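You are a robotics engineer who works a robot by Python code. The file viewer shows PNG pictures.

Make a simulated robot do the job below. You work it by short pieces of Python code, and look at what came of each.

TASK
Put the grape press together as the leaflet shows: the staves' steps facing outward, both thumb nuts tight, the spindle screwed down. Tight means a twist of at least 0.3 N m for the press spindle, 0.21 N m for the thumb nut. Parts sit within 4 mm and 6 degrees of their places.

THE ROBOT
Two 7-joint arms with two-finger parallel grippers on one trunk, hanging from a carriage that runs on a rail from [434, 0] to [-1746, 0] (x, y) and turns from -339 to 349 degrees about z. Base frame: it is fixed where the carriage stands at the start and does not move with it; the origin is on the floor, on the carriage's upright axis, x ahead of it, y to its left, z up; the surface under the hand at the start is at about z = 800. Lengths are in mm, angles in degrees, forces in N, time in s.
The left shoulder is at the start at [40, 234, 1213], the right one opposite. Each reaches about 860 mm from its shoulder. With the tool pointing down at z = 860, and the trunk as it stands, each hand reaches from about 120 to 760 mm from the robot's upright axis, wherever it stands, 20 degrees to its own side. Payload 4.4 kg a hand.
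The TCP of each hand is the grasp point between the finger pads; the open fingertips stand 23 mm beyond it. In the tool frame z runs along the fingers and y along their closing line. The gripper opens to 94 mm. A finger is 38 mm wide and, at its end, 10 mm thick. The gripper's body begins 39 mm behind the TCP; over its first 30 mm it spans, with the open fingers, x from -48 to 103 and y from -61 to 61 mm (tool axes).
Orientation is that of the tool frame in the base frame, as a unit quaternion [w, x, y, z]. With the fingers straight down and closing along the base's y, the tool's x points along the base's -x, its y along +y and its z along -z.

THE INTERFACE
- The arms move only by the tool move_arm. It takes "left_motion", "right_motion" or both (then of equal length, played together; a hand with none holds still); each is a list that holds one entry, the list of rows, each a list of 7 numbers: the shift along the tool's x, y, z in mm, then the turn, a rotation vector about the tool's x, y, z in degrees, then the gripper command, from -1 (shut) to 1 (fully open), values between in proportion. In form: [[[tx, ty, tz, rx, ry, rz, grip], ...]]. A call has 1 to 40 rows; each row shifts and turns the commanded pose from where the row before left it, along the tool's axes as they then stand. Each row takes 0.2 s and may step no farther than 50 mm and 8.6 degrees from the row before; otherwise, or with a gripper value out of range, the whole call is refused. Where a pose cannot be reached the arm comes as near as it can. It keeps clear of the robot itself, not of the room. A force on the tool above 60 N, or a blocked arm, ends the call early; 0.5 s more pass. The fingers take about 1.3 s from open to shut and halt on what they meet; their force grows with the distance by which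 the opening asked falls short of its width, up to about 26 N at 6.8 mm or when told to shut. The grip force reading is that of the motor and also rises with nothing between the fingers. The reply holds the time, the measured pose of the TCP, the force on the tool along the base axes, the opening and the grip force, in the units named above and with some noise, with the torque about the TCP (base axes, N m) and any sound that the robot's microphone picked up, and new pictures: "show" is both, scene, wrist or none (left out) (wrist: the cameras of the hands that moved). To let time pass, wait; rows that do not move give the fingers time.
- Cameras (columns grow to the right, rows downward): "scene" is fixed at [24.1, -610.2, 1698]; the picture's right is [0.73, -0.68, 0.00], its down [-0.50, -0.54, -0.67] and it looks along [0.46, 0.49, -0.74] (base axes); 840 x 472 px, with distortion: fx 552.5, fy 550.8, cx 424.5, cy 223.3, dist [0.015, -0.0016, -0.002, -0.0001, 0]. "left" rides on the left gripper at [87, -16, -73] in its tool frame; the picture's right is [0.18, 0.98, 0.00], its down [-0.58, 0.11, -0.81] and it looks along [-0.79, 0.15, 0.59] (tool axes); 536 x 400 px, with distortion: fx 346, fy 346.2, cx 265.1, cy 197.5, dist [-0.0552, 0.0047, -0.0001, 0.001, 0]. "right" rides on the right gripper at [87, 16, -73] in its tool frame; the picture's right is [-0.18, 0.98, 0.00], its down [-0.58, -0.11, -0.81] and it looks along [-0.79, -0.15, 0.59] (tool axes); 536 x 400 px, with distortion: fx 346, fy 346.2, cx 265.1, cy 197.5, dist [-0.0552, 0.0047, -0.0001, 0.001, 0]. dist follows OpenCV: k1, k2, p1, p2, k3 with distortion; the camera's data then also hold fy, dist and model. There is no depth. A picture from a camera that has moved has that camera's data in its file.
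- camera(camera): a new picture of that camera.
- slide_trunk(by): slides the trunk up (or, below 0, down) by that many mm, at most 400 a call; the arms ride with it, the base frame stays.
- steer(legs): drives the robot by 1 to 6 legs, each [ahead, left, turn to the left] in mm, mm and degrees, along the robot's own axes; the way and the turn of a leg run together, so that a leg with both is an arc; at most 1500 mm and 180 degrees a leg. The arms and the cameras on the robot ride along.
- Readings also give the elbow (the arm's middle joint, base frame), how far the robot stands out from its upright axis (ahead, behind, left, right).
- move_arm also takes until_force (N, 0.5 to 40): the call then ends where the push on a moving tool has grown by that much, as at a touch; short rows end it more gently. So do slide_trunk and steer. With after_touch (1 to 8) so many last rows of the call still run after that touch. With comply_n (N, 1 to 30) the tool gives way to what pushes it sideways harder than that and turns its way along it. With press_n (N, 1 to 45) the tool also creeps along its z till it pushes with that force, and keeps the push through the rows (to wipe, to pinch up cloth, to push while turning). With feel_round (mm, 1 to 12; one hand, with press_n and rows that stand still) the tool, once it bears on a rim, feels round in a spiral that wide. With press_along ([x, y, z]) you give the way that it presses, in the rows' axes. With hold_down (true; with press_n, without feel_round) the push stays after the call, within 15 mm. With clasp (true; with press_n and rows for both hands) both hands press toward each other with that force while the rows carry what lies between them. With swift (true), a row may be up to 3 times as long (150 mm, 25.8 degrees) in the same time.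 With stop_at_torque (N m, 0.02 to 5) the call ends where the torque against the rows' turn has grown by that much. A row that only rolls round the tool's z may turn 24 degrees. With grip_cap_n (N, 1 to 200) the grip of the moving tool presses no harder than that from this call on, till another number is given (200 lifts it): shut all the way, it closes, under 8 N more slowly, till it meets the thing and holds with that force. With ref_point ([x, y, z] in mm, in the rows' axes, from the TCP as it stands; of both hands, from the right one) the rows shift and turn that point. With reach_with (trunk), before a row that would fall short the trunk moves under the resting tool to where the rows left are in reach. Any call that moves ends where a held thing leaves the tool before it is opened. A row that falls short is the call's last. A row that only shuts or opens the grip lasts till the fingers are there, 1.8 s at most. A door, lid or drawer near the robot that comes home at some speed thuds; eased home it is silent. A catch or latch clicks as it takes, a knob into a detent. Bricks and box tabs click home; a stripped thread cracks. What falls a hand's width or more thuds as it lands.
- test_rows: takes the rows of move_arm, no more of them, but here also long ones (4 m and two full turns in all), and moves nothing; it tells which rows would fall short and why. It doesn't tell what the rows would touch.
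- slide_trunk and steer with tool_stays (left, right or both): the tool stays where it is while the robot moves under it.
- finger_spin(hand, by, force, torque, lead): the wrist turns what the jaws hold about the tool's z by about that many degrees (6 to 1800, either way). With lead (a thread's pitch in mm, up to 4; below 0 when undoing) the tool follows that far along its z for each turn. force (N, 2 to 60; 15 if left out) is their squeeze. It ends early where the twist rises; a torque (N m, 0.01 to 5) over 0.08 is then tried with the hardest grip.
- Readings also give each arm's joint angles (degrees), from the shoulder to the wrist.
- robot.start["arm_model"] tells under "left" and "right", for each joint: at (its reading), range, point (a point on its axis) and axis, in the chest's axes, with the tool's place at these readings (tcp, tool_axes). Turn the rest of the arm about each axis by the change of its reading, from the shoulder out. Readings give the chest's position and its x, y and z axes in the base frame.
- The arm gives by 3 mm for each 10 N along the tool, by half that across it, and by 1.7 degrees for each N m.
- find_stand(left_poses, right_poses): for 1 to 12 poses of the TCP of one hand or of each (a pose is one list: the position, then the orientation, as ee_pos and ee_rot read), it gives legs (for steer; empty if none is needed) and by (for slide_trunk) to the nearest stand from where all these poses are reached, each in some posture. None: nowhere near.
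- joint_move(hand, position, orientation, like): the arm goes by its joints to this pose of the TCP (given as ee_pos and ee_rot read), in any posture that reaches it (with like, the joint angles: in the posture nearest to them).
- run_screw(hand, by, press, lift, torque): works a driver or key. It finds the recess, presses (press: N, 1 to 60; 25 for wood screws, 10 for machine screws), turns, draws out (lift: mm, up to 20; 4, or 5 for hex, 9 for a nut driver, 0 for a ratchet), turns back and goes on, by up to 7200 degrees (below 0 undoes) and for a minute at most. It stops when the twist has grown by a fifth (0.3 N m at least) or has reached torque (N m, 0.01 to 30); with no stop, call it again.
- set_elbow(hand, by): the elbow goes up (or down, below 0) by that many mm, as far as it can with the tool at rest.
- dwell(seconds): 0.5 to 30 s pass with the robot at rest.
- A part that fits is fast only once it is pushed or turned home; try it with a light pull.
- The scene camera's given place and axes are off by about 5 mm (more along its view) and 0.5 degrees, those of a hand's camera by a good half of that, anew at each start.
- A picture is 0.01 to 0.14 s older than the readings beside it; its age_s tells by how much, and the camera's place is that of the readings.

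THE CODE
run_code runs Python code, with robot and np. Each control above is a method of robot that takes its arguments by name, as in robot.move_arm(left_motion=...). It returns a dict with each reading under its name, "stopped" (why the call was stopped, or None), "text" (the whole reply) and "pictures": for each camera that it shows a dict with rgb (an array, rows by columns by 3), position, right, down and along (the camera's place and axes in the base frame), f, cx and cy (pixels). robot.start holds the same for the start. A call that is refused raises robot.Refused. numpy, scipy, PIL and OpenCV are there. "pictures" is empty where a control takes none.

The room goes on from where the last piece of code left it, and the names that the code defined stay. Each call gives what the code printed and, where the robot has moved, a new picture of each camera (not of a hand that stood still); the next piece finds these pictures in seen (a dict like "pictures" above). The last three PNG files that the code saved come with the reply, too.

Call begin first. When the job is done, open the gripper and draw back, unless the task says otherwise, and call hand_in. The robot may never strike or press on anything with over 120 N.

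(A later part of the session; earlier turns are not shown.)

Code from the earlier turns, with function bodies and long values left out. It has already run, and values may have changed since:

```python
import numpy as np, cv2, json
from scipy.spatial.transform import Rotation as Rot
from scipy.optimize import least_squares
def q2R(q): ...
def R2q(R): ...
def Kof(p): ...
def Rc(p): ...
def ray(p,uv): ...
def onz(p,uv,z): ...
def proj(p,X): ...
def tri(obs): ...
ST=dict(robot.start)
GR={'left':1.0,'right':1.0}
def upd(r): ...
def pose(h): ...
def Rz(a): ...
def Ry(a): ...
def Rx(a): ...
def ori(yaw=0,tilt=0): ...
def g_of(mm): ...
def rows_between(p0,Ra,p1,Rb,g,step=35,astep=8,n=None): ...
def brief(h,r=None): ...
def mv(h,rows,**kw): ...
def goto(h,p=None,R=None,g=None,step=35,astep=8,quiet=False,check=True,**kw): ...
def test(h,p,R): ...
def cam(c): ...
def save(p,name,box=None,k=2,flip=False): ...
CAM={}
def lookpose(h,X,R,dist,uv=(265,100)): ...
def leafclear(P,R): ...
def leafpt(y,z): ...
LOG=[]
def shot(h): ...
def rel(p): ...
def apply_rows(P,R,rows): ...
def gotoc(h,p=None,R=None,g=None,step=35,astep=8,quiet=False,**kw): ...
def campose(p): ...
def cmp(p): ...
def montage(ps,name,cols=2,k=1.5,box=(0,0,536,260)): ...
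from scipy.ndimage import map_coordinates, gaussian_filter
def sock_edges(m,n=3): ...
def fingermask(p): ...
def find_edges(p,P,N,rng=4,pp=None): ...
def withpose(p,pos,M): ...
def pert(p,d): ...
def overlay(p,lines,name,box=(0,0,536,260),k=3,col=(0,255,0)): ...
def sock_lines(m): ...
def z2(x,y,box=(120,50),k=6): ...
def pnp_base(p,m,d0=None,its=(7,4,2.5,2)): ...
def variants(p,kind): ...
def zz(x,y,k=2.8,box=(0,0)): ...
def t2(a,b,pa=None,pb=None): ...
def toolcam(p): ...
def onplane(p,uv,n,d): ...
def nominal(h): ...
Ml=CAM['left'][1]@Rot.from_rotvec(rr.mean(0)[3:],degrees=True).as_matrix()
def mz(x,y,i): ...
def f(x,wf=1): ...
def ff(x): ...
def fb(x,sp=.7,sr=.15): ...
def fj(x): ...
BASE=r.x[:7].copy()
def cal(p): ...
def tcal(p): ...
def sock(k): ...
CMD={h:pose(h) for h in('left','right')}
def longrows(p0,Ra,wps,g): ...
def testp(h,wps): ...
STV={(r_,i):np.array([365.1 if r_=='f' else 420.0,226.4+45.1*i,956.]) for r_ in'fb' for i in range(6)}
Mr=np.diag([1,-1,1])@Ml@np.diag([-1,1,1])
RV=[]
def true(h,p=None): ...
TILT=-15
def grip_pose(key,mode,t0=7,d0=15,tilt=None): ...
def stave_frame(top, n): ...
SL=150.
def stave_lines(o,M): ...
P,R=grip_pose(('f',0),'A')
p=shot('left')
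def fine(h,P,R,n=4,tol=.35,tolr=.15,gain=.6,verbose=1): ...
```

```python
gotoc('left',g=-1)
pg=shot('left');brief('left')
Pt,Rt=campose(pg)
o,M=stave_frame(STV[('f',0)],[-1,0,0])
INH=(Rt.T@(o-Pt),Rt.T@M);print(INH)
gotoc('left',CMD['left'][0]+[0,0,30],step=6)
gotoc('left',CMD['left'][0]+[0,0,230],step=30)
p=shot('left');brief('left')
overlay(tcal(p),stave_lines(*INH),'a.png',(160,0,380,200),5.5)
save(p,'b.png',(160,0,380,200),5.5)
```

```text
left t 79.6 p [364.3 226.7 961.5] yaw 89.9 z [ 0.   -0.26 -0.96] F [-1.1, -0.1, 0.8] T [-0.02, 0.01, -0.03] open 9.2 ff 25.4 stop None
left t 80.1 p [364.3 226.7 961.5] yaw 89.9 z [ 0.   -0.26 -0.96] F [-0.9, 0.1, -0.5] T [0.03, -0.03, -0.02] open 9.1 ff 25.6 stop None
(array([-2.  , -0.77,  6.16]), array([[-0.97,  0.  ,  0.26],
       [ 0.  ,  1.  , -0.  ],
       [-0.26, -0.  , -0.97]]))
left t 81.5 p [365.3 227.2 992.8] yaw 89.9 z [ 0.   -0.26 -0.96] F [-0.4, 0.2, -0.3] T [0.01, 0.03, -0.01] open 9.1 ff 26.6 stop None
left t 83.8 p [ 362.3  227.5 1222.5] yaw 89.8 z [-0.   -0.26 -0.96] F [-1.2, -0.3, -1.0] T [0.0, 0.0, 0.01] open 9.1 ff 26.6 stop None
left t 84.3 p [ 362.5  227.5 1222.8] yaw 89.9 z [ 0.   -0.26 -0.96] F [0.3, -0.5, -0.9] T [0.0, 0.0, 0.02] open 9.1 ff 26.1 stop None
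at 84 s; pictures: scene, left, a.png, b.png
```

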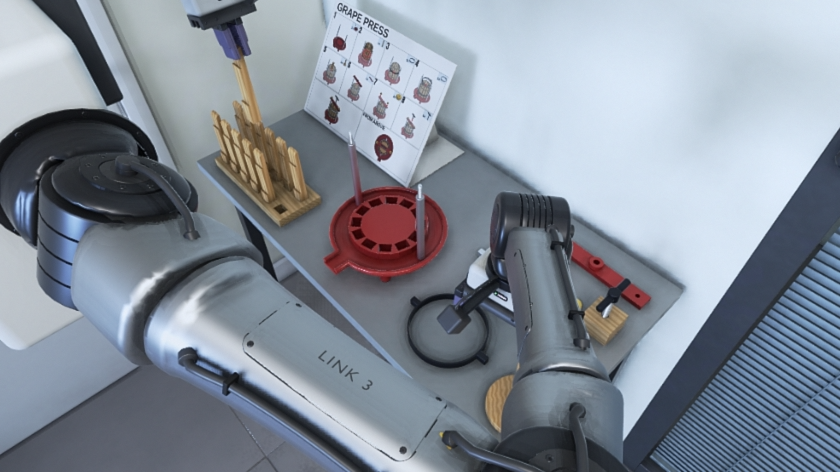

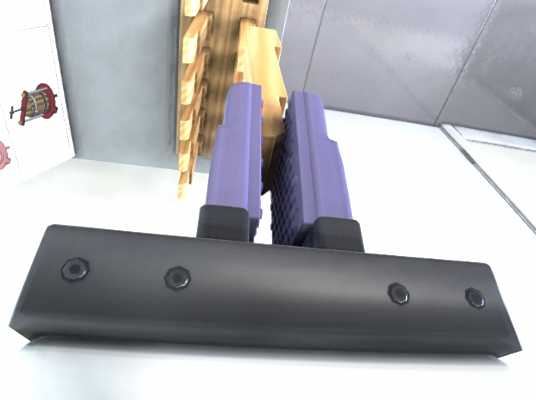

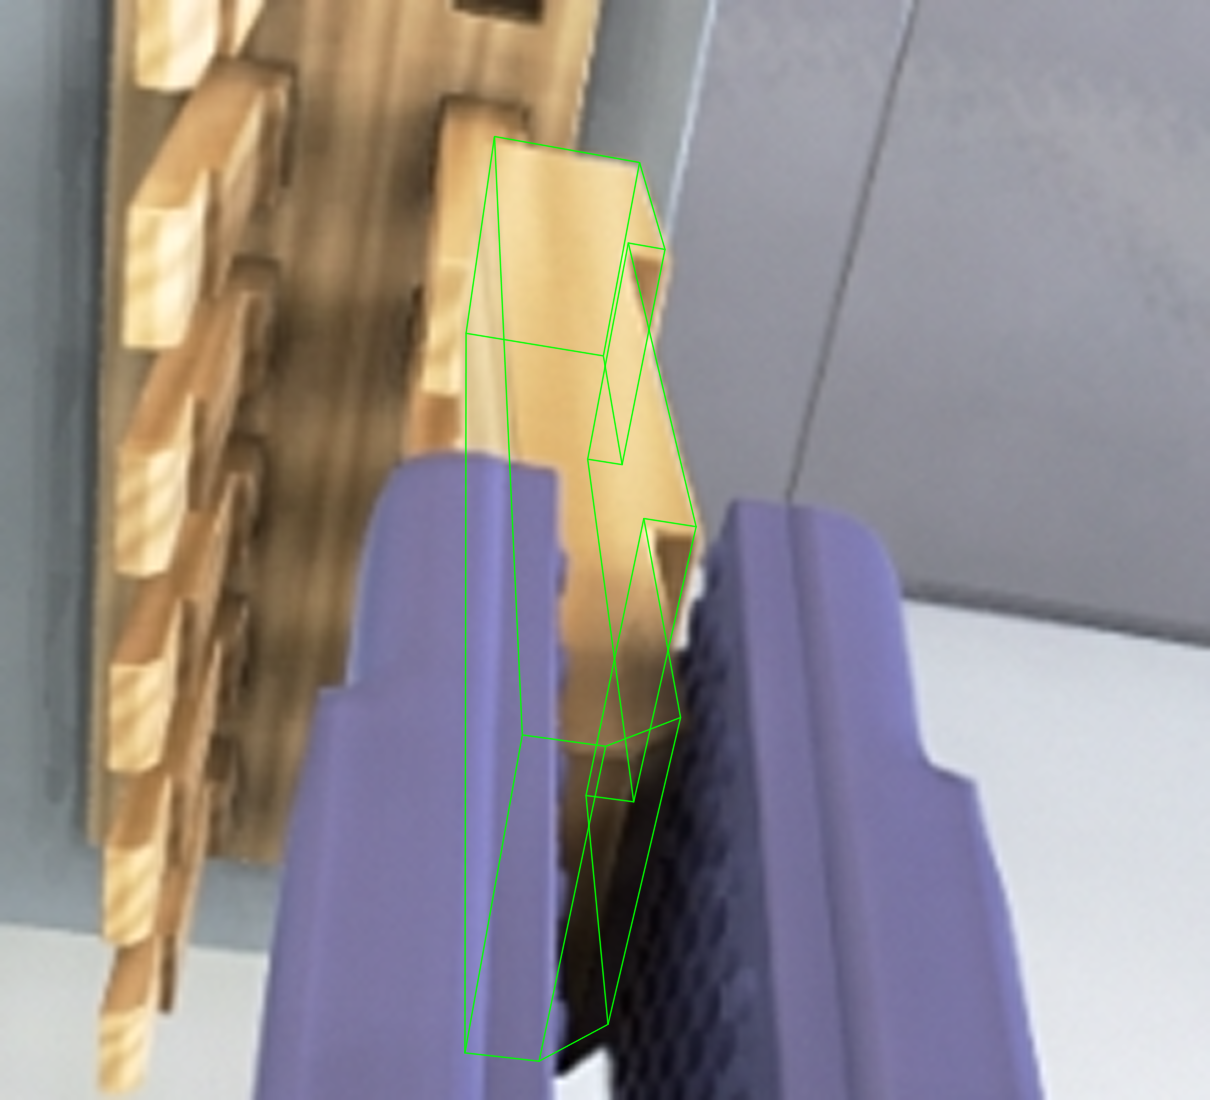

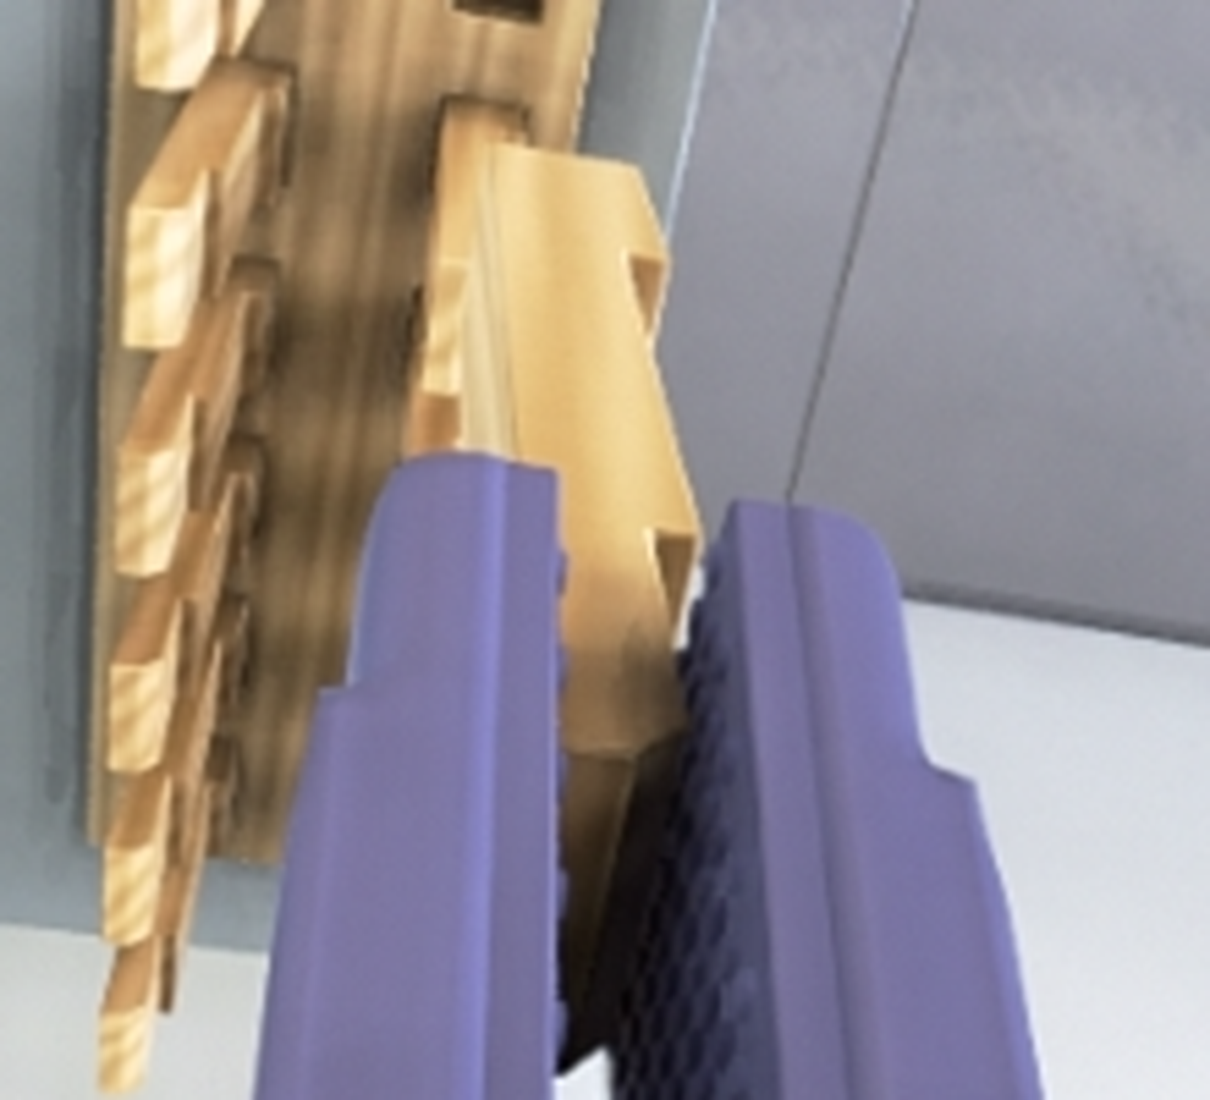

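```python
RS=(BASE[4]+BASE[5])/2-4
def place_pose(k,h,dt=0,dn=0):
    th,er,et=sock(k)
    o,M=stave_frame(np.r_[BASE[:2],BASE[2]+SL+h]+er*(RS+dn)+et*dt,er)
    R=M@INH[1].T;return o-R@INH[0],R
def yaw_of(R): return np.degrees(np.arctan2(-R[0,1],R[1,1]))
def path(h,wps,step=40,astep=8,g=None,**kw):
    p0,Ra=CMD[h];rows=[];g=GR[h] if g is None else g
    for p,R in wps:
        p=np.array(p,float);rows+=rows_between(p0,Ra,p,R,g,step,astep);p0,Ra=p,R
    r=mv(h,rows,**kw);CMD[h]=(p0,Ra)
    if r['stopped']: CMD[h]=pose(h);print('STOPPED',r['stopped'])
    if 'short' in r['text']: print(r['text'])
    return r
def transit(h,P,R,z=1220,tilt=None):
    p0,Ra=CMD[h];y0,y1=yaw_of(Ra),yaw_of(R)
    mid=(p0+P)/2;mid[2]=z
    return path(h,[([p0[0],p0[1],z],Ra),(mid,ori((y0+y1)/2,TILT if tilt is None else tilt)),([P[0],P[1],z],R)])
P,R=place_pose(0,12);print(P,yaw_of(R))
transit('left',P,R);brief('left');print(ST['left_elbow'],ST['left_joint angles'])
gotoc('left',P+[0,0,20],R);gotoc('left',P,R,step=8)
p=shot('left');Pt,Rt=campose(p);print(P-Pt,Rot.from_matrix(R@Rt.T).as_rotvec(degrees=True))
def held_lines(p):
    Pt,Rt=campose(p);return stave_lines(Pt+Rt@INH[0],Rt@INH[1])
overlay(cal(p),held_lines(p)+sock_lines(BASE),'a.png',(100,0,420,200),4.5)
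save(p,'b.png',(200,0,320,100),10)
```

```text
[ 542.95   15.77 1035.01] -76.05620668050301
left t 89.3 p [ 544.9   15.9 1219.1] yaw -75.7 z [-0.07  0.25 -0.97] F [-1.1, -0.7, -0.8] T [-0.02, -0.02, 0.01] open 9.1 ff 26.1 stop None
[414.8, 270.3, 1395.8] [94.2, 10.0, -95.8, 80.0, 93.7, -100.6, -6.3]
left t 90.8 p [ 545.    19.4 1053.6] yaw -75.6 z [-0.07  0.25 -0.97] F [1.0, 0.1, 0.4] T [-0.01, -0.01, 0.02] open 9.1 ff 25.5 stop None
left t 91.8 p [ 544.8   16.  1035.8] yaw -75.6 z [-0.07  0.25 -0.97] F [0.3, -0.5, -1.0] T [0.04, 0.0, -0.02] open 9.1 ff 26.0 stop None
[ 0.25 -0.44 -2.6 ] [ 0.24 -0.21 -0.42]
at 92 s; pictures: scene, left, a.png, b.png
```

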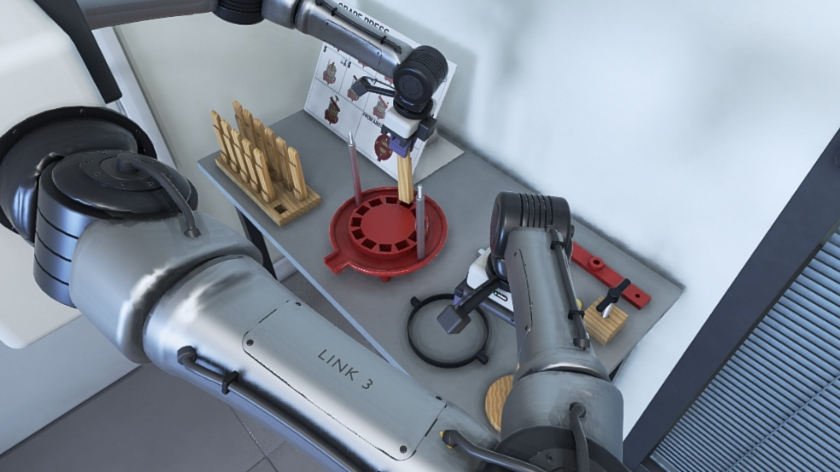

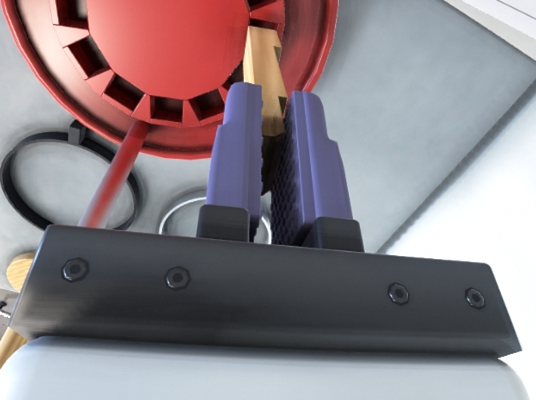

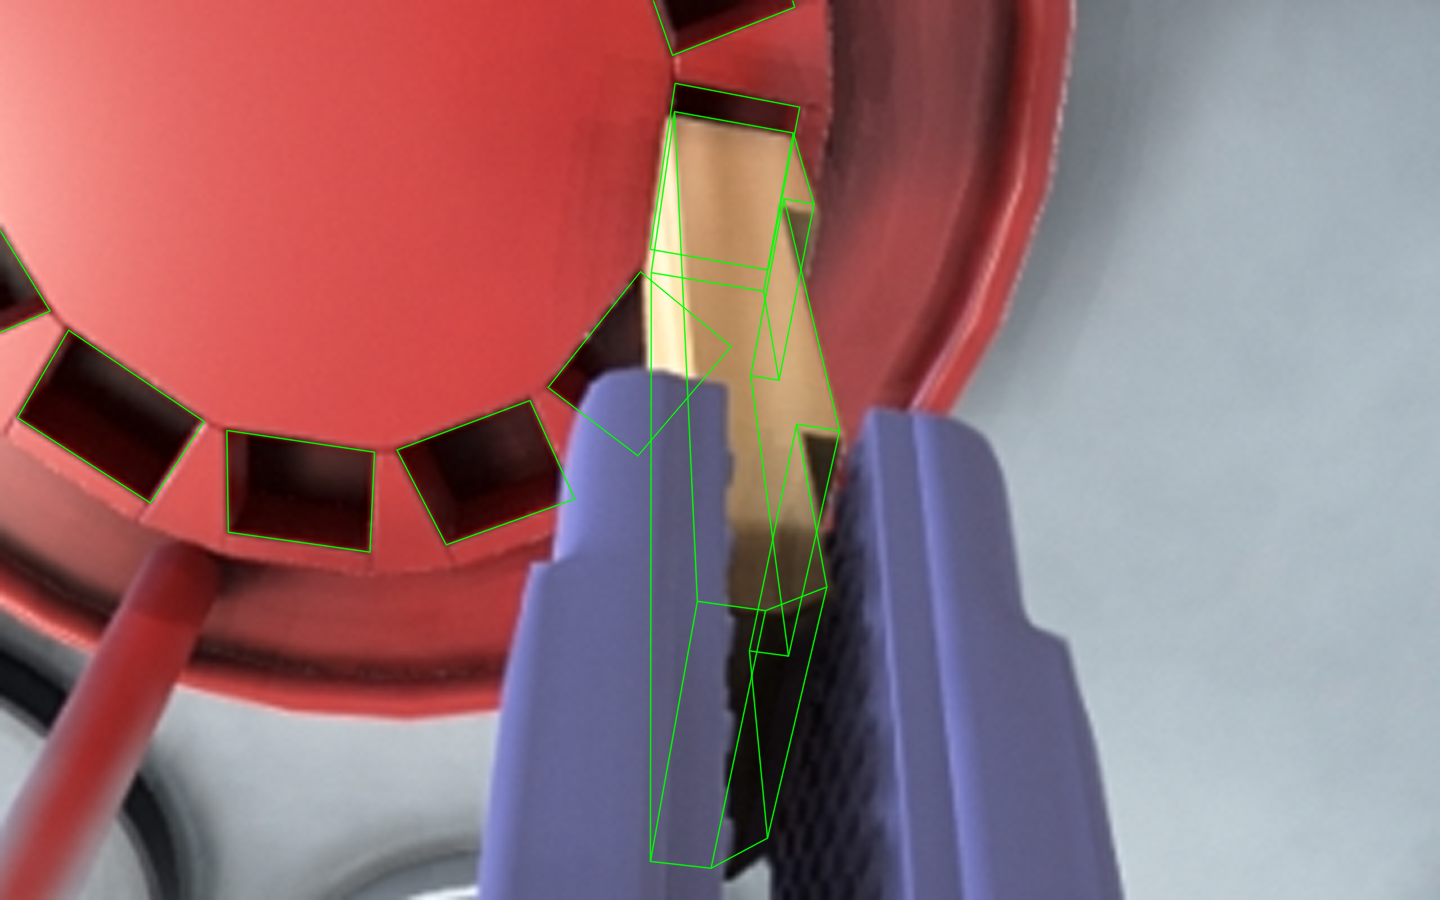

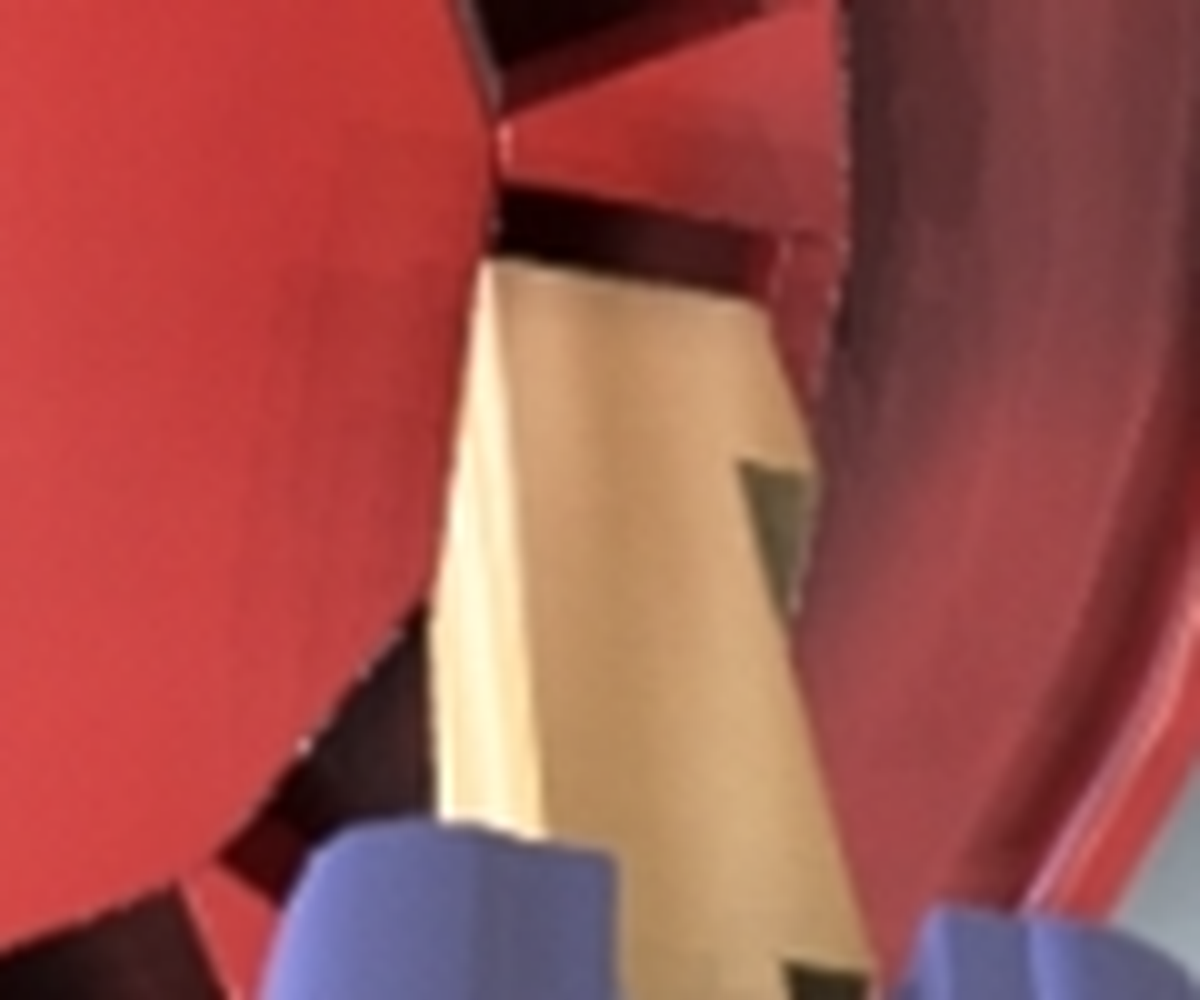

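```python
def edge_search(p,pp,P,N,T,chan,sign,rng=3,sig=.5):
    uv=proj(pp,P);tv=proj(pp,P+T*.5)-uv;tv/=np.linalg.norm(tv,axis=1)[:,None]
    nv=np.c_[-tv[:,1],tv[:,0]];nv*=np.sign(((proj(pp,P+N*.5)-uv)*nv).sum(1))[:,None]
    ss=np.arange(-rng,rng+.01,.125);pts=uv[:,None]+nv[:,None]*ss[None,:,None]
    v=map_coordinates(gaussian_filter(chan,sig),[pts[...,1],pts[...,0]],order=3,mode='nearest')
    g=np.gradient(v,axis=1)*8*sign;i=g.argmax(1);gm=g.max(1)
    e=uv+nv*ss[i][:,None];ok=(i>0)&(i<len(ss)-1)&(e[:,1]>1)&(e[:,0]>1)
    def col(o): return np.stack([map_coordinates(p['rgb'][...,c].astype(float),[o[:,1],o[:,0]],order=1,mode='nearest') for c in range(3)],1)
    return e,nv,gm,ok,col(e+nv*2),col(e-nv*2)
def inh_mod(I,x):
    c=I[0]+I[1]@[0,0,-10];D=Rot.from_rotvec([x[0],x[1],0],degrees=True).as_matrix()
    return c+D@(I[0]-c),D@I[1]
def foot_fit(p,I,verbose=False):
    tc=tcal(p);G=p['rgb'][...,1].astype(float);b=.3
    cs=I[1].T@(tc['position']-I[0]);st=np.sign(cs[0]);Pm=[];Nm=[];Tm=[];grp=[]
    for n in np.linspace(-2,10,7): Pm.append([st*(12+b),n,-SL]);Nm.append([st,0,0]);Tm.append([0,1,0]);grp.append(0)
    for n,sg in((-5-b,-1),(13+b,1)):
        if sg*(cs[1]-n)>0:
            for t in np.linspace(-8,10,7): Pm.append([st*t,n,-SL]);Nm.append([0,sg,0]);Tm.append([1,0,0]);grp.append(1)
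        else:
            for z in np.linspace(4,32,7): Pm.append([st*12,n,-SL+z]);Nm.append([0,sg,0]);Tm.append([0,0,1]);grp.append(2)
    Pm,Nm,Tm,grp=map(np.array,(Pm,Nm,Tm,grp));x=np.zeros(2)
    for rng in(5,2.5):
        o,M=inh_mod(I,x)
        e,nv,gm,ok,co,ci=edge_search(p,tc,o+Pm@M.T,Nm@M.T,Tm@M.T,G,-1,rng)
        ok&=(gm>12)&(co[:,1]<np.maximum(.62*co[:,0],45))&(ci[:,1]>.6*ci[:,0])
        def f(x):
            o,M=inh_mod(I,x);return np.r_[((proj(tc,o+Pm[ok]@M.T)-e[ok])*nv[ok]).sum(1),x*.2] if ok.any() else x
        r=least_squares(f,x,loss='soft_l1',f_scale=.4);x=r.x
    if verbose: print('  foot',x,[int((ok&(grp==g)).sum()) for g in range(3)],[round(float(np.mean(r.fun[:-2][grp[ok]==g])),2) if (ok&(grp==g)).any() else None for g in range(3)])
    return inh_mod(I,x),[int((ok&(grp==g)).sum()) for g in range(3)]
def base_fit(p,filled=(),verbose=False):
    pc=cal(p);x=np.zeros(3)
    for rng in(3.5,2):
        def mm(x): m=BASE.copy();m[0]+=x[0];m[1]+=x[1];m[3]+=x[2];return m
        P,N=sock_edges(mm(x));idx=np.repeat(np.arange(12),12)
        e,nv,gm,ok,co,ci=edge_search(p,pc,P,N,np.cross(N,[0,0,1.]),p['rgb'][...,0].astype(float),1,rng)
        ok&=(gm>18)&(co[:,0]>1.7*co[:,1])&(co[:,0]>1.7*co[:,2])&(ci[:,1]<50)&(ci[:,2]<50)&(ci[:,0]<.7*co[:,0])&~np.isin(idx,list(filled))
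        f=lambda x:np.r_[((proj(pc,sock_edges(mm(x))[0][ok])-e[ok])*nv[ok]).sum(1),x[:2]*.6,x[2]*2] if ok.any() else x
        r=least_squares(f,x,loss='soft_l1',f_scale=.4);x=r.x
    if verbose: print('  base',x,ok.sum(),np.round(np.median(abs(r.fun)),2))
    return mm(x)
FILLED=[]
def foot_err(p,k,verbose=True):
    I,cnt=foot_fit(p,INH,verbose);m=base_fit(p,FILLED,verbose)
    Pt,Rt=campose(p);o=Pt+Rt@I[0];M=Rt@I[1]
    foot=o+M@[0,4,-SL]
    a=np.radians(m[3]+15+30*k);er=np.array([np.cos(a),np.sin(a),0]);et=np.array([-np.sin(a),np.cos(a),0])
    d=foot-(np.r_[m[:3]]+er*(RS+4))
    lean=np.degrees([M[:,2]@et,M[:,2]@er,M[:,1]@et])
    if verbose: print('  foot dt %.2f dn %.2f h %.2f'%(d@et,d@er,d[2]),'lean t,n,yaw',lean)
    return d,lean,I,m
d,lean,I,m_=foot_err(p,0)
```

```text
foot [ 0.17 -0.33] [7, 7, 7] [0.15, -0.35, -0.52]
  base [-0.09  0.28 -0.14] 44 0.23
  foot dt -0.93 dn -1.23 h 14.58 lean t,n,yaw [0.52 0.43 0.6 ]
at 92 s; pictures: none, as the robot has not moved
```

```python
def shift(h,d,step=4,**kw): return gotoc(h,CMD[h][0]+np.array(d,float),step=step,quiet=True,**kw)
def unlean(h,I,k):
    Pt,Rt=campose(LOG[-1]);M=Rt@I[1];th,er,et=sock(k)
    D=stave_frame([0,0,0],er)[1]@M.T
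    P0,Ra=CMD[h];foot=P0+Ra@(I[0]+I[1]@[0,4,-SL])
    return foot+D@(P0-foot),D@Ra
P1,R1=unlean('left',I,0)
gotoc('left',P1+[-d[0],-d[1],-(d[2]-9)],R1,step=3,quiet=True)
p=shot('left');d,lean,I,m_=foot_err(p,0)
for hh in(5,2.5):
    shift('left',[-d[0]*.7,-d[1]*.7,-(d[2]-hh)],step=2,until_force=3);brief('left')
    p=shot('left');d,lean,I,m_=foot_err(p,0)
save(p,'b.png',(200,0,320,100),10)
```

```text
foot [ 0.18 -0.34] [7, 7, 7] [0.13, -0.31, -0.47]
  base [-0.82 -0.32 -0.08] 42 0.19
  foot dt -1.58 dn 0.13 h 7.74 lean t,n,yaw [0.21 0.06 0.15]
left t 94.6 p [ 543.9   18.3 1028. ] yaw -76.1 z [-0.06  0.25 -0.96] F [0.3, -0.8, -0.9] T [-0.01, 0.01, 0.01] open 9.1 ff 25.9 stop None
  foot [ 0.18 -0.33] [7, 7, 7] [0.13, -0.29, -0.45]
  base [-0.77  0.64 -0.08] 40 0.2
  foot dt 0.52 dn 0.03 h 5.74 lean t,n,yaw [ 0.18 -0.01  0.13]
left t 95.8 p [ 543.2   18.  1025.3] yaw -76.1 z [-0.06  0.25 -0.96] F [-0.3, 0.3, 0.6] T [-0.01, -0.01, -0.03] open 9.1 ff 26.3 stop None
  foot [ 0.17 -0.35] [7, 7, 7] [0.14, -0.33, -0.49]
  base [ 0.44 -0.11 -0.07] 40 0.23
  foot dt 0.64 dn -0.01 h 3.03 lean t,n,yaw [ 0.18 -0.06  0.1 ]
at 96 s; pictures: scene, left, b.png
```

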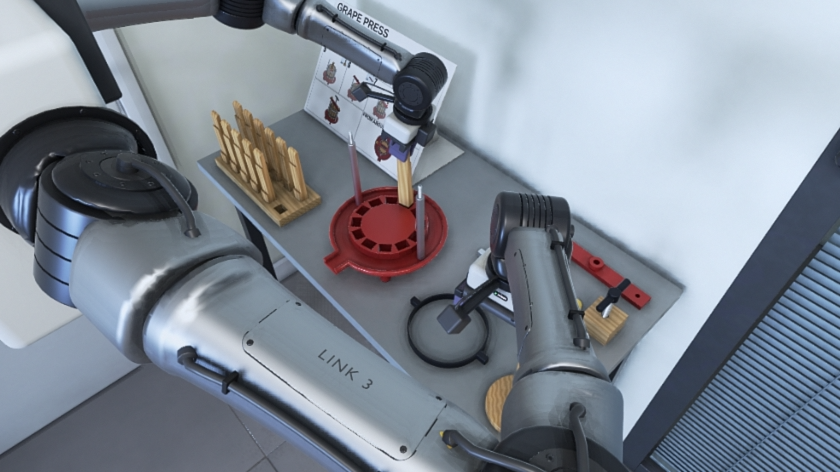

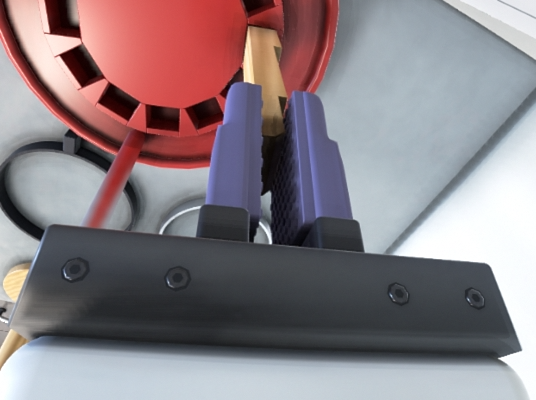

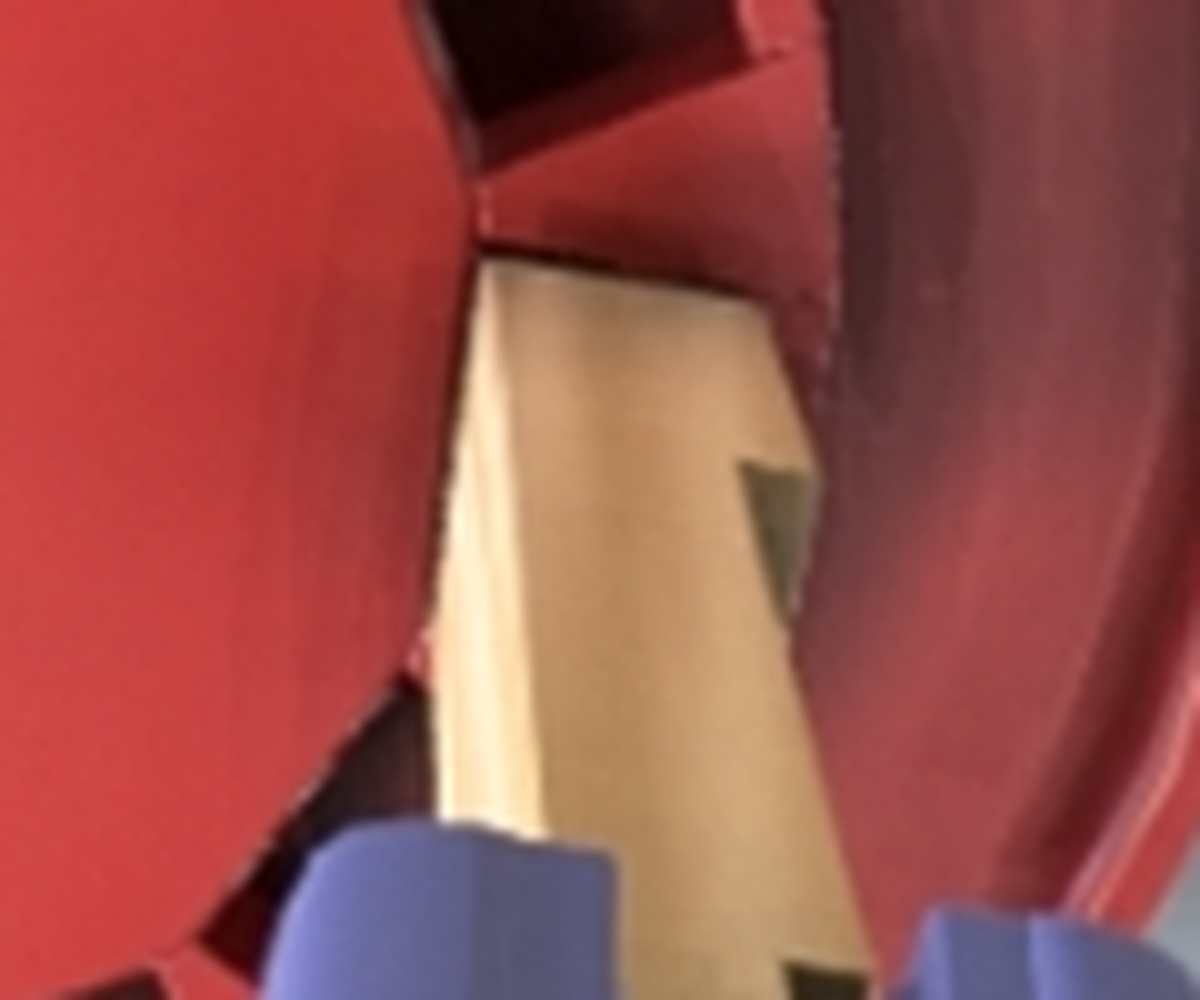

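```python
r=shift('left',[0,-0.3,-28],step=2,until_force=3);brief('left');print(r['text'][:600])
p=shot('left');print(ST['left_mean force']);Pt,Rt=campose(p);print('foot h',(Pt+Rt@(I[0]+I[1]@[0,4,-SL]))[2]-BASE[2])
save(p,'b.png',(200,0,320,100),10)
```

```text
left t 99.4 p [ 543.2   16.6 1003.5] yaw -76.2 z [-0.06  0.26 -0.96] F [0.2, -0.5, 0.0] T [0.02, 0.0, 0.0] open 9.1 ff 25.5 stop stopped in row 13 (left hand): the force on the tool changed by as much as was asked; the commanded pose now lies on the row's line, as far along as the tool got
t: 99.4
left_ee_pos: [543.2, 16.6, 1003.5]
left_ee_rot: [-0.104, 0.611, 0.78, 0.086]
left_force: [0.2, -0.5, 0.0]
left_wrist_torque: [0.02, 0.0, 0.0]
left_opening: 9.1
left_finger_force: 25.5
left_joint angles: [76.7, 5.1, -106.8, 68.2, 80.8, -83.8, -9.1]
left_elbow: [403.7, 238.6, 1280.3]
right_ee_pos: [343.7, -399.5, 1101.9]
right_ee_rot: [-0.084, -0.087, 0.993, -0.006]
right_force: [0.4, -0.2, 0.0]
right_wrist_torque: [0.03, 0.0, -0.04]
right_opening: 94.1
right_finger_force: 0.0
right_joint angles: [60.6, 80.3, -78.9, 124.3, 81.4, -86.1, 34.3]
right_elbow: [123.6, -599.5, 1335.8]
left join
[-0.38, -0.04, 0.24]
foot h -19.693772356592604
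at 100 s; pictures: scene, left, b.png
```

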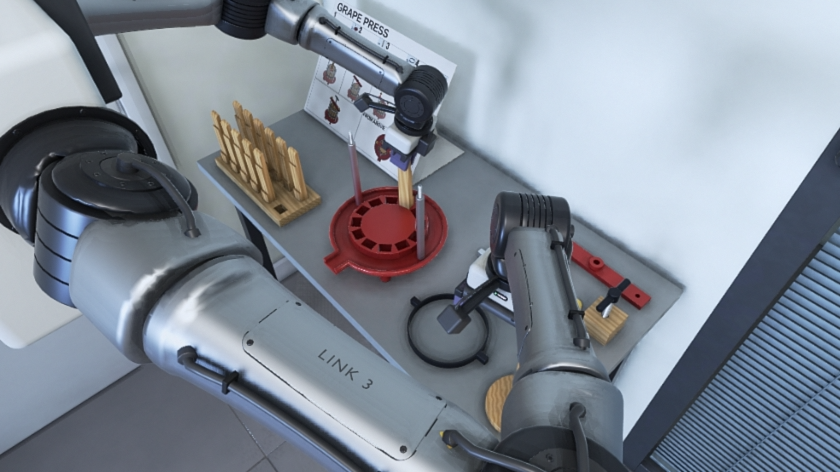

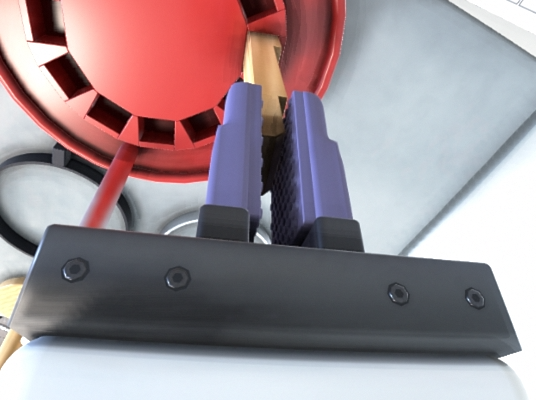

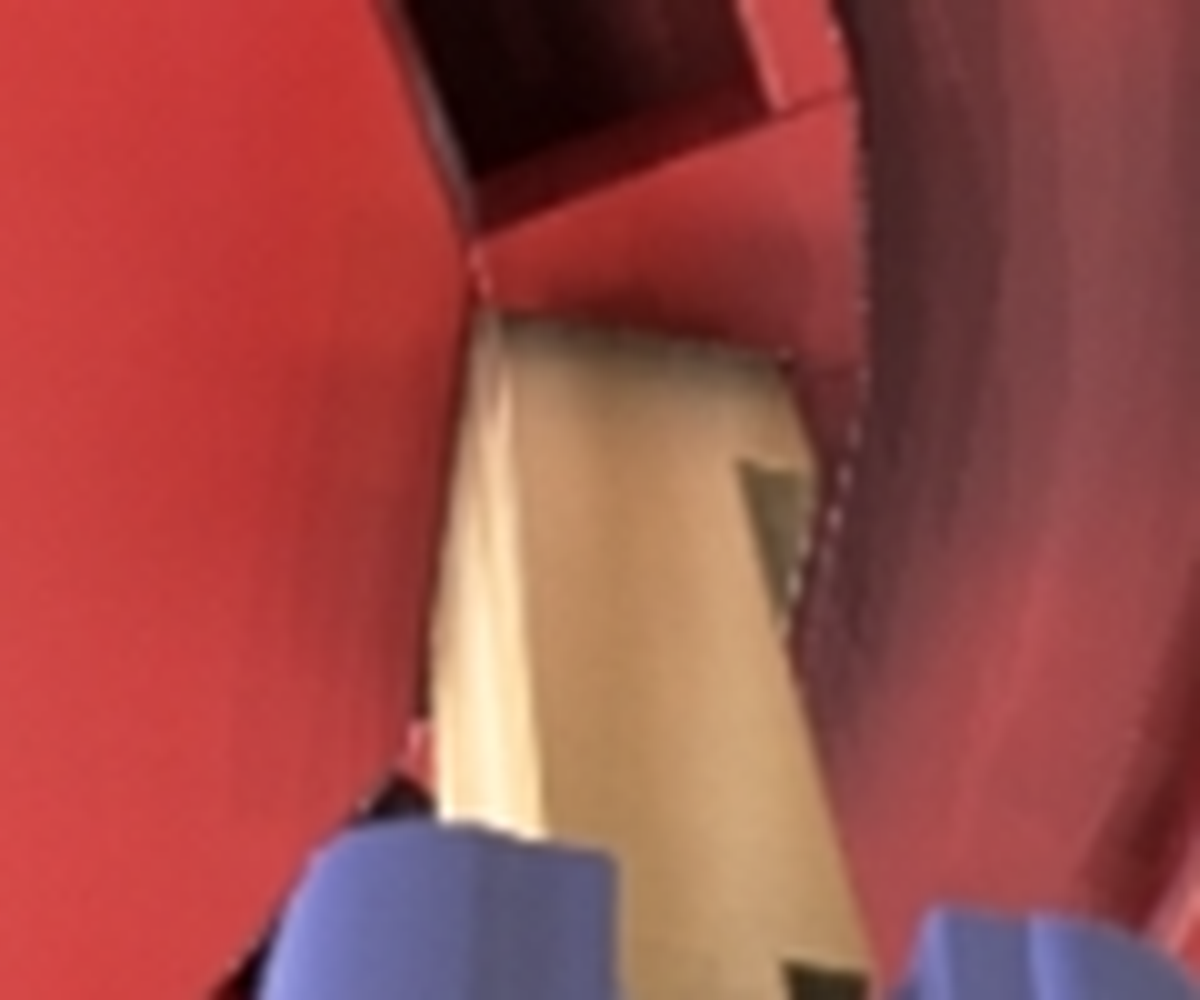

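```python
def release(w=16,up=1120):
    h='left'
    gotoc(h,g=g_of(w),quiet=True);upd(robot.dwell(seconds=.5))
    shift(h,[0,0,30],step=8)
    P0,Ra=CMD[h];gotoc(h,[P0[0],P0[1],up],g=g_of(30),quiet=True)
def pick(key,mode,t0=7,d0=15,tilt=None):
    global INH
    h='left';P,R=grip_pose(key,mode,t0,d0,tilt)
    transit(h,P,R,z=1120);print(' elbow',ST['left_elbow'],'out',ST['stands out'][2])
    gotoc(h,P+[0,0,45],R,quiet=True);shift(h,[0,0,-15],step=8)
    p=shot(h);Pt,Rt=campose(p);e=P+[0,0,30]-Pt;D=R@Rt.T
    assert np.abs(e).max()<6,e
    r=gotoc(h,CMD[h][0]+e-[0,0,30],D@CMD[h][1],step=6,until_force=5,quiet=True)
    assert not r['stopped'],r['stopped']
    gotoc(h,g=-1,quiet=True);pg=shot(h);Pt,Rt=campose(pg)
    print(' grip err',P-Pt,'open',ST['left_opening'],ST['left_finger_force'],'elbow',ST['left_elbow'],'out',ST['stands out'][2])
    assert 8<ST['left_opening']<10.5
    o,M=stave_frame(STV[key],[-1,0,0]);oi=Rt.T@(o-Pt);oi[1]=0
    INH=(oi,R.T@M)
    r=shift(h,[0,0,24],step=6);assert not r['stopped']
    P0,Ra=CMD[h];r=gotoc(h,[P0[0],P0[1],1135],quiet=True);assert not r['stopped']
    print(' elbow',ST['left_elbow'],'out',ST['stands out'][2])
def hover(k):
    h='left';P,R=place_pose(k,14)
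    P0,Ra=CMD[h]
    if P0[1]>300: path(h,[([P0[0],290,1160],Ra)])
    r=transit(h,P,R);assert not r['stopped']
    r=gotoc(h,P+[0,0,140],R,quiet=True)
    r=gotoc(h,P+[0,0,15],R,step=25,quiet=True);assert not r['stopped']
    r=gotoc(h,P,R,step=5,quiet=True,until_force=3);assert not r['stopped']
def align(k,verbose=False):
    h='left'
    p=shot(h);d,lean,I,m_=foot_err(p,k,verbose)
    assert np.abs(d[:2]).max()<6,d
    P1,R1=unlean(h,I,k);gotoc(h,P1+[-d[0],-d[1],-(d[2]-9)],R1,step=3,quiet=True)
    for it,hh in enumerate((5.5,3,3,3,3,3,3)):
        p=shot(h);d,lean,I,m_=foot_err(p,k,verbose)
        print('  d',d,'lean',lean)
        if np.hypot(*d[:2])<.75 and d[2]<5: break
        shift(h,[-d[0]*.6,-d[1]*.6,-(d[2]-hh)],step=2,until_force=3)
    return p,d,I
def footh(I):
    p=shot('left');Pt,Rt=campose(p);return (Pt+Rt@(I[0]+I[1]@[0,4,-SL]))[2]-BASE[2],p
def insert(k,d,I,hend=-23):
    h='left'
    for tr in range(4):
        r=shift(h,[-d[0]*.3,-d[1]*.3,hend-d[2]],step=2,until_force=3)
        fh,p=footh(I);print(' foot h %.1f'%fh,'stopped' if r['stopped'] else 'free',ST['left_mean force'])
        if fh<-7: return fh
        shift(h,[0,0,5-fh],step=2)
        for it in range(5):
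            p=shot(h);d,lean,I,m_=foot_err(p,k,False);print('  d',d)
            if np.hypot(*d[:2])<.6: break
            shift(h,[-d[0]*.6,-d[1]*.6,-(d[2]-3)],step=2,until_force=3)
    raise RuntimeError('not in')
release();FILLED.append(0)
pick(('b',0),'A');hover(1);p,d,I=align(1,True)
overlay(cal(p),held_lines(p)+sock_lines(BASE),'a.png',(100,0,420,200),4.5)
```

```text
elbow [254.4, 544.1, 1335.6] out 612.0
 grip err [-0.08 -0.97  0.77] open 9.2 26.1 elbow [263.2, 515.1, 1265.5] out 590.0
 elbow [253.3, 541.0, 1342.5] out 612.0
  foot [ 0.32 -0.3 ] [7, 7, 7] [0.12, -0.25, -0.29]
  base [ 0.61 -0.14  0.02] 59 0.14
  foot dt -1.48 dn -2.88 h 15.73 lean t,n,yaw [0.48 0.74 0.28]
  foot [ 0.31 -0.31] [7, 7, 7] [0.11, -0.23, -0.28]
  base [-0.75 -0.58  0.02] 59 0.17
  foot dt -0.25 dn -0.66 h 8.87 lean t,n,yaw [-0.02  0.06  0.05]
  d [-0.3  -0.64  8.87] lean [-0.02  0.06  0.05]
  foot [ 0.33 -0.31] [7, 7, 7] [0.11, -0.23, -0.28]
  base [-0.31  0.7   0.07] 58 0.18
  foot dt -0.09 dn -0.49 h 6.15 lean t,n,yaw [-0.15  0.01  0.06]
  d [-0.29 -0.41  6.15] lean [-0.15  0.01  0.06]
  foot [ 0.34 -0.31] [7, 7, 7] [0.11, -0.23, -0.28]
  base [-0.72  0.79 -0.06] 55 0.15
  foot dt -0.08 dn 0.43 h 2.31 lean t,n,yaw [-0.09  0.04  0.09]
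  d [0.36 0.24 2.31] lean [-0.09  0.04  0.09]
at 129 s; pictures: scene, left, a.png
```

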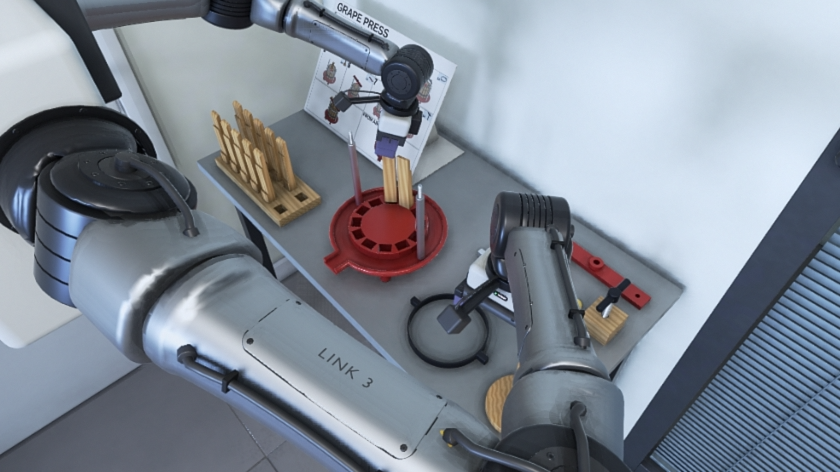

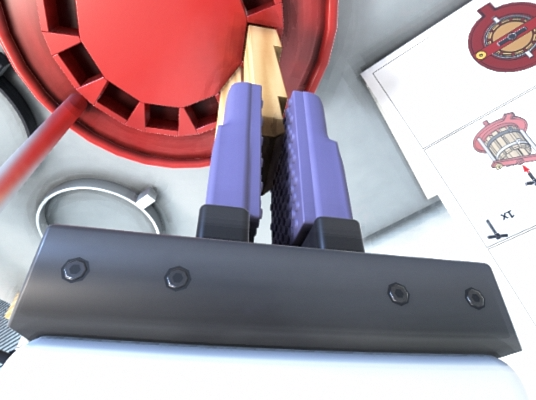

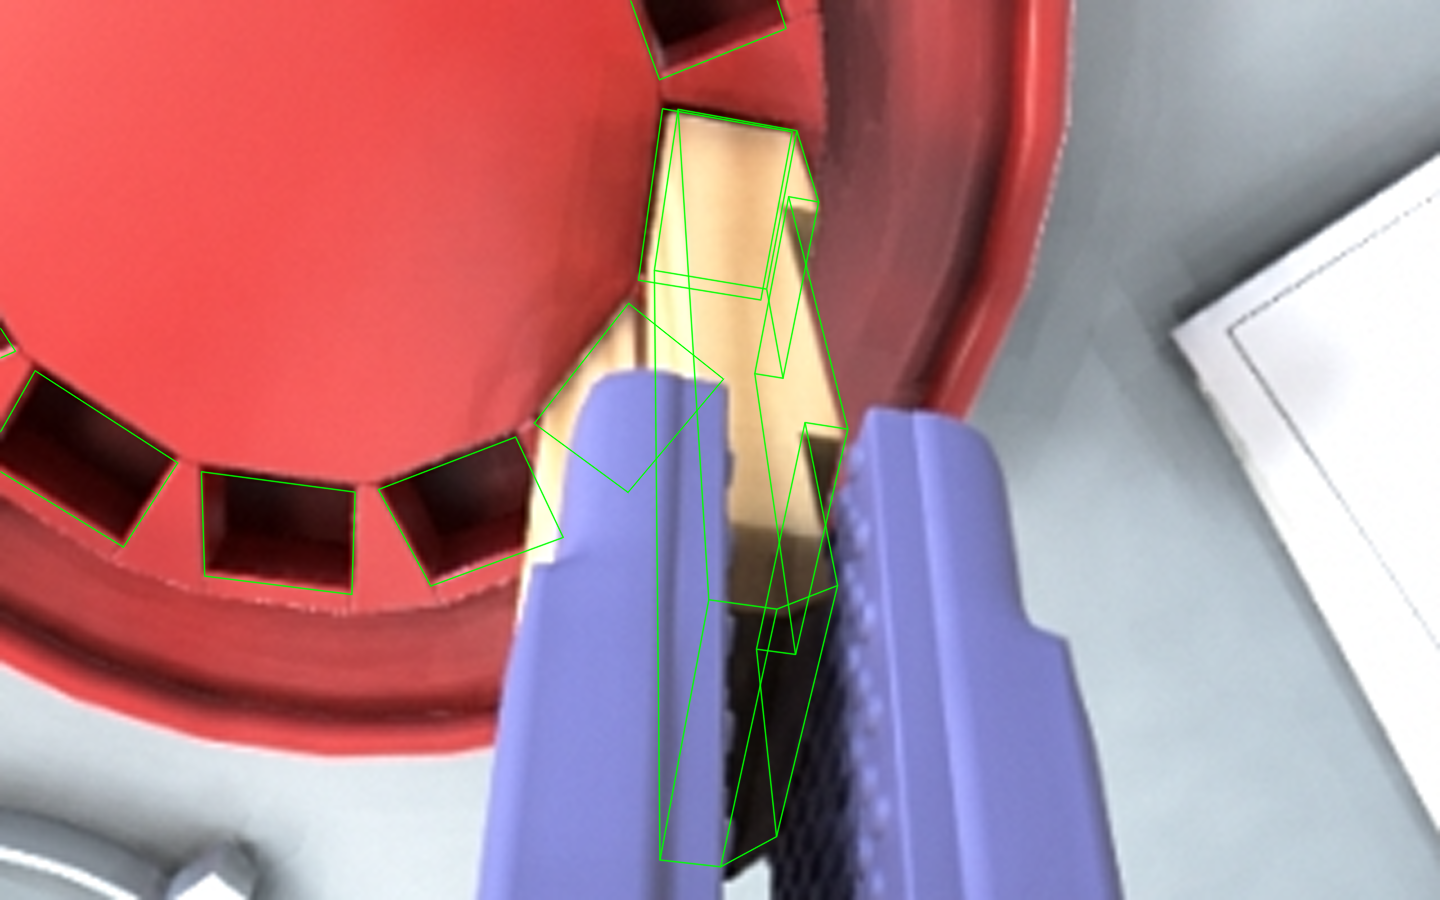

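```python
fh=insert(1,d,I);release();FILLED.append(1)
pick(('f',1),'A');hover(2);p,d,I=align(2)
overlay(cal(p),held_lines(p)+sock_lines(BASE),'a.png',(100,0,480,240),3.5)
```

```text
foot h -19.0 stopped [0.02, 0.0, -0.28]
 elbow [187.1, 578.7, 1343.8] out 648.0
 grip err [1.32 0.77 1.41] open 9.1 26.1 elbow [209.4, 555.4, 1279.2] out 629.0
 elbow [183.0, 580.6, 1343.1] out 650.0
  d [ 0.97 -0.36  8.02] lean [-0.11  0.27 -0.03]
  d [-0.42 -0.43  5.46] lean [0.01 0.24 0.01]
  d [-0.08 -0.34  2.47] lean [-0.04  0.32 -0.04]
at 160 s; pictures: scene, left, a.png
```

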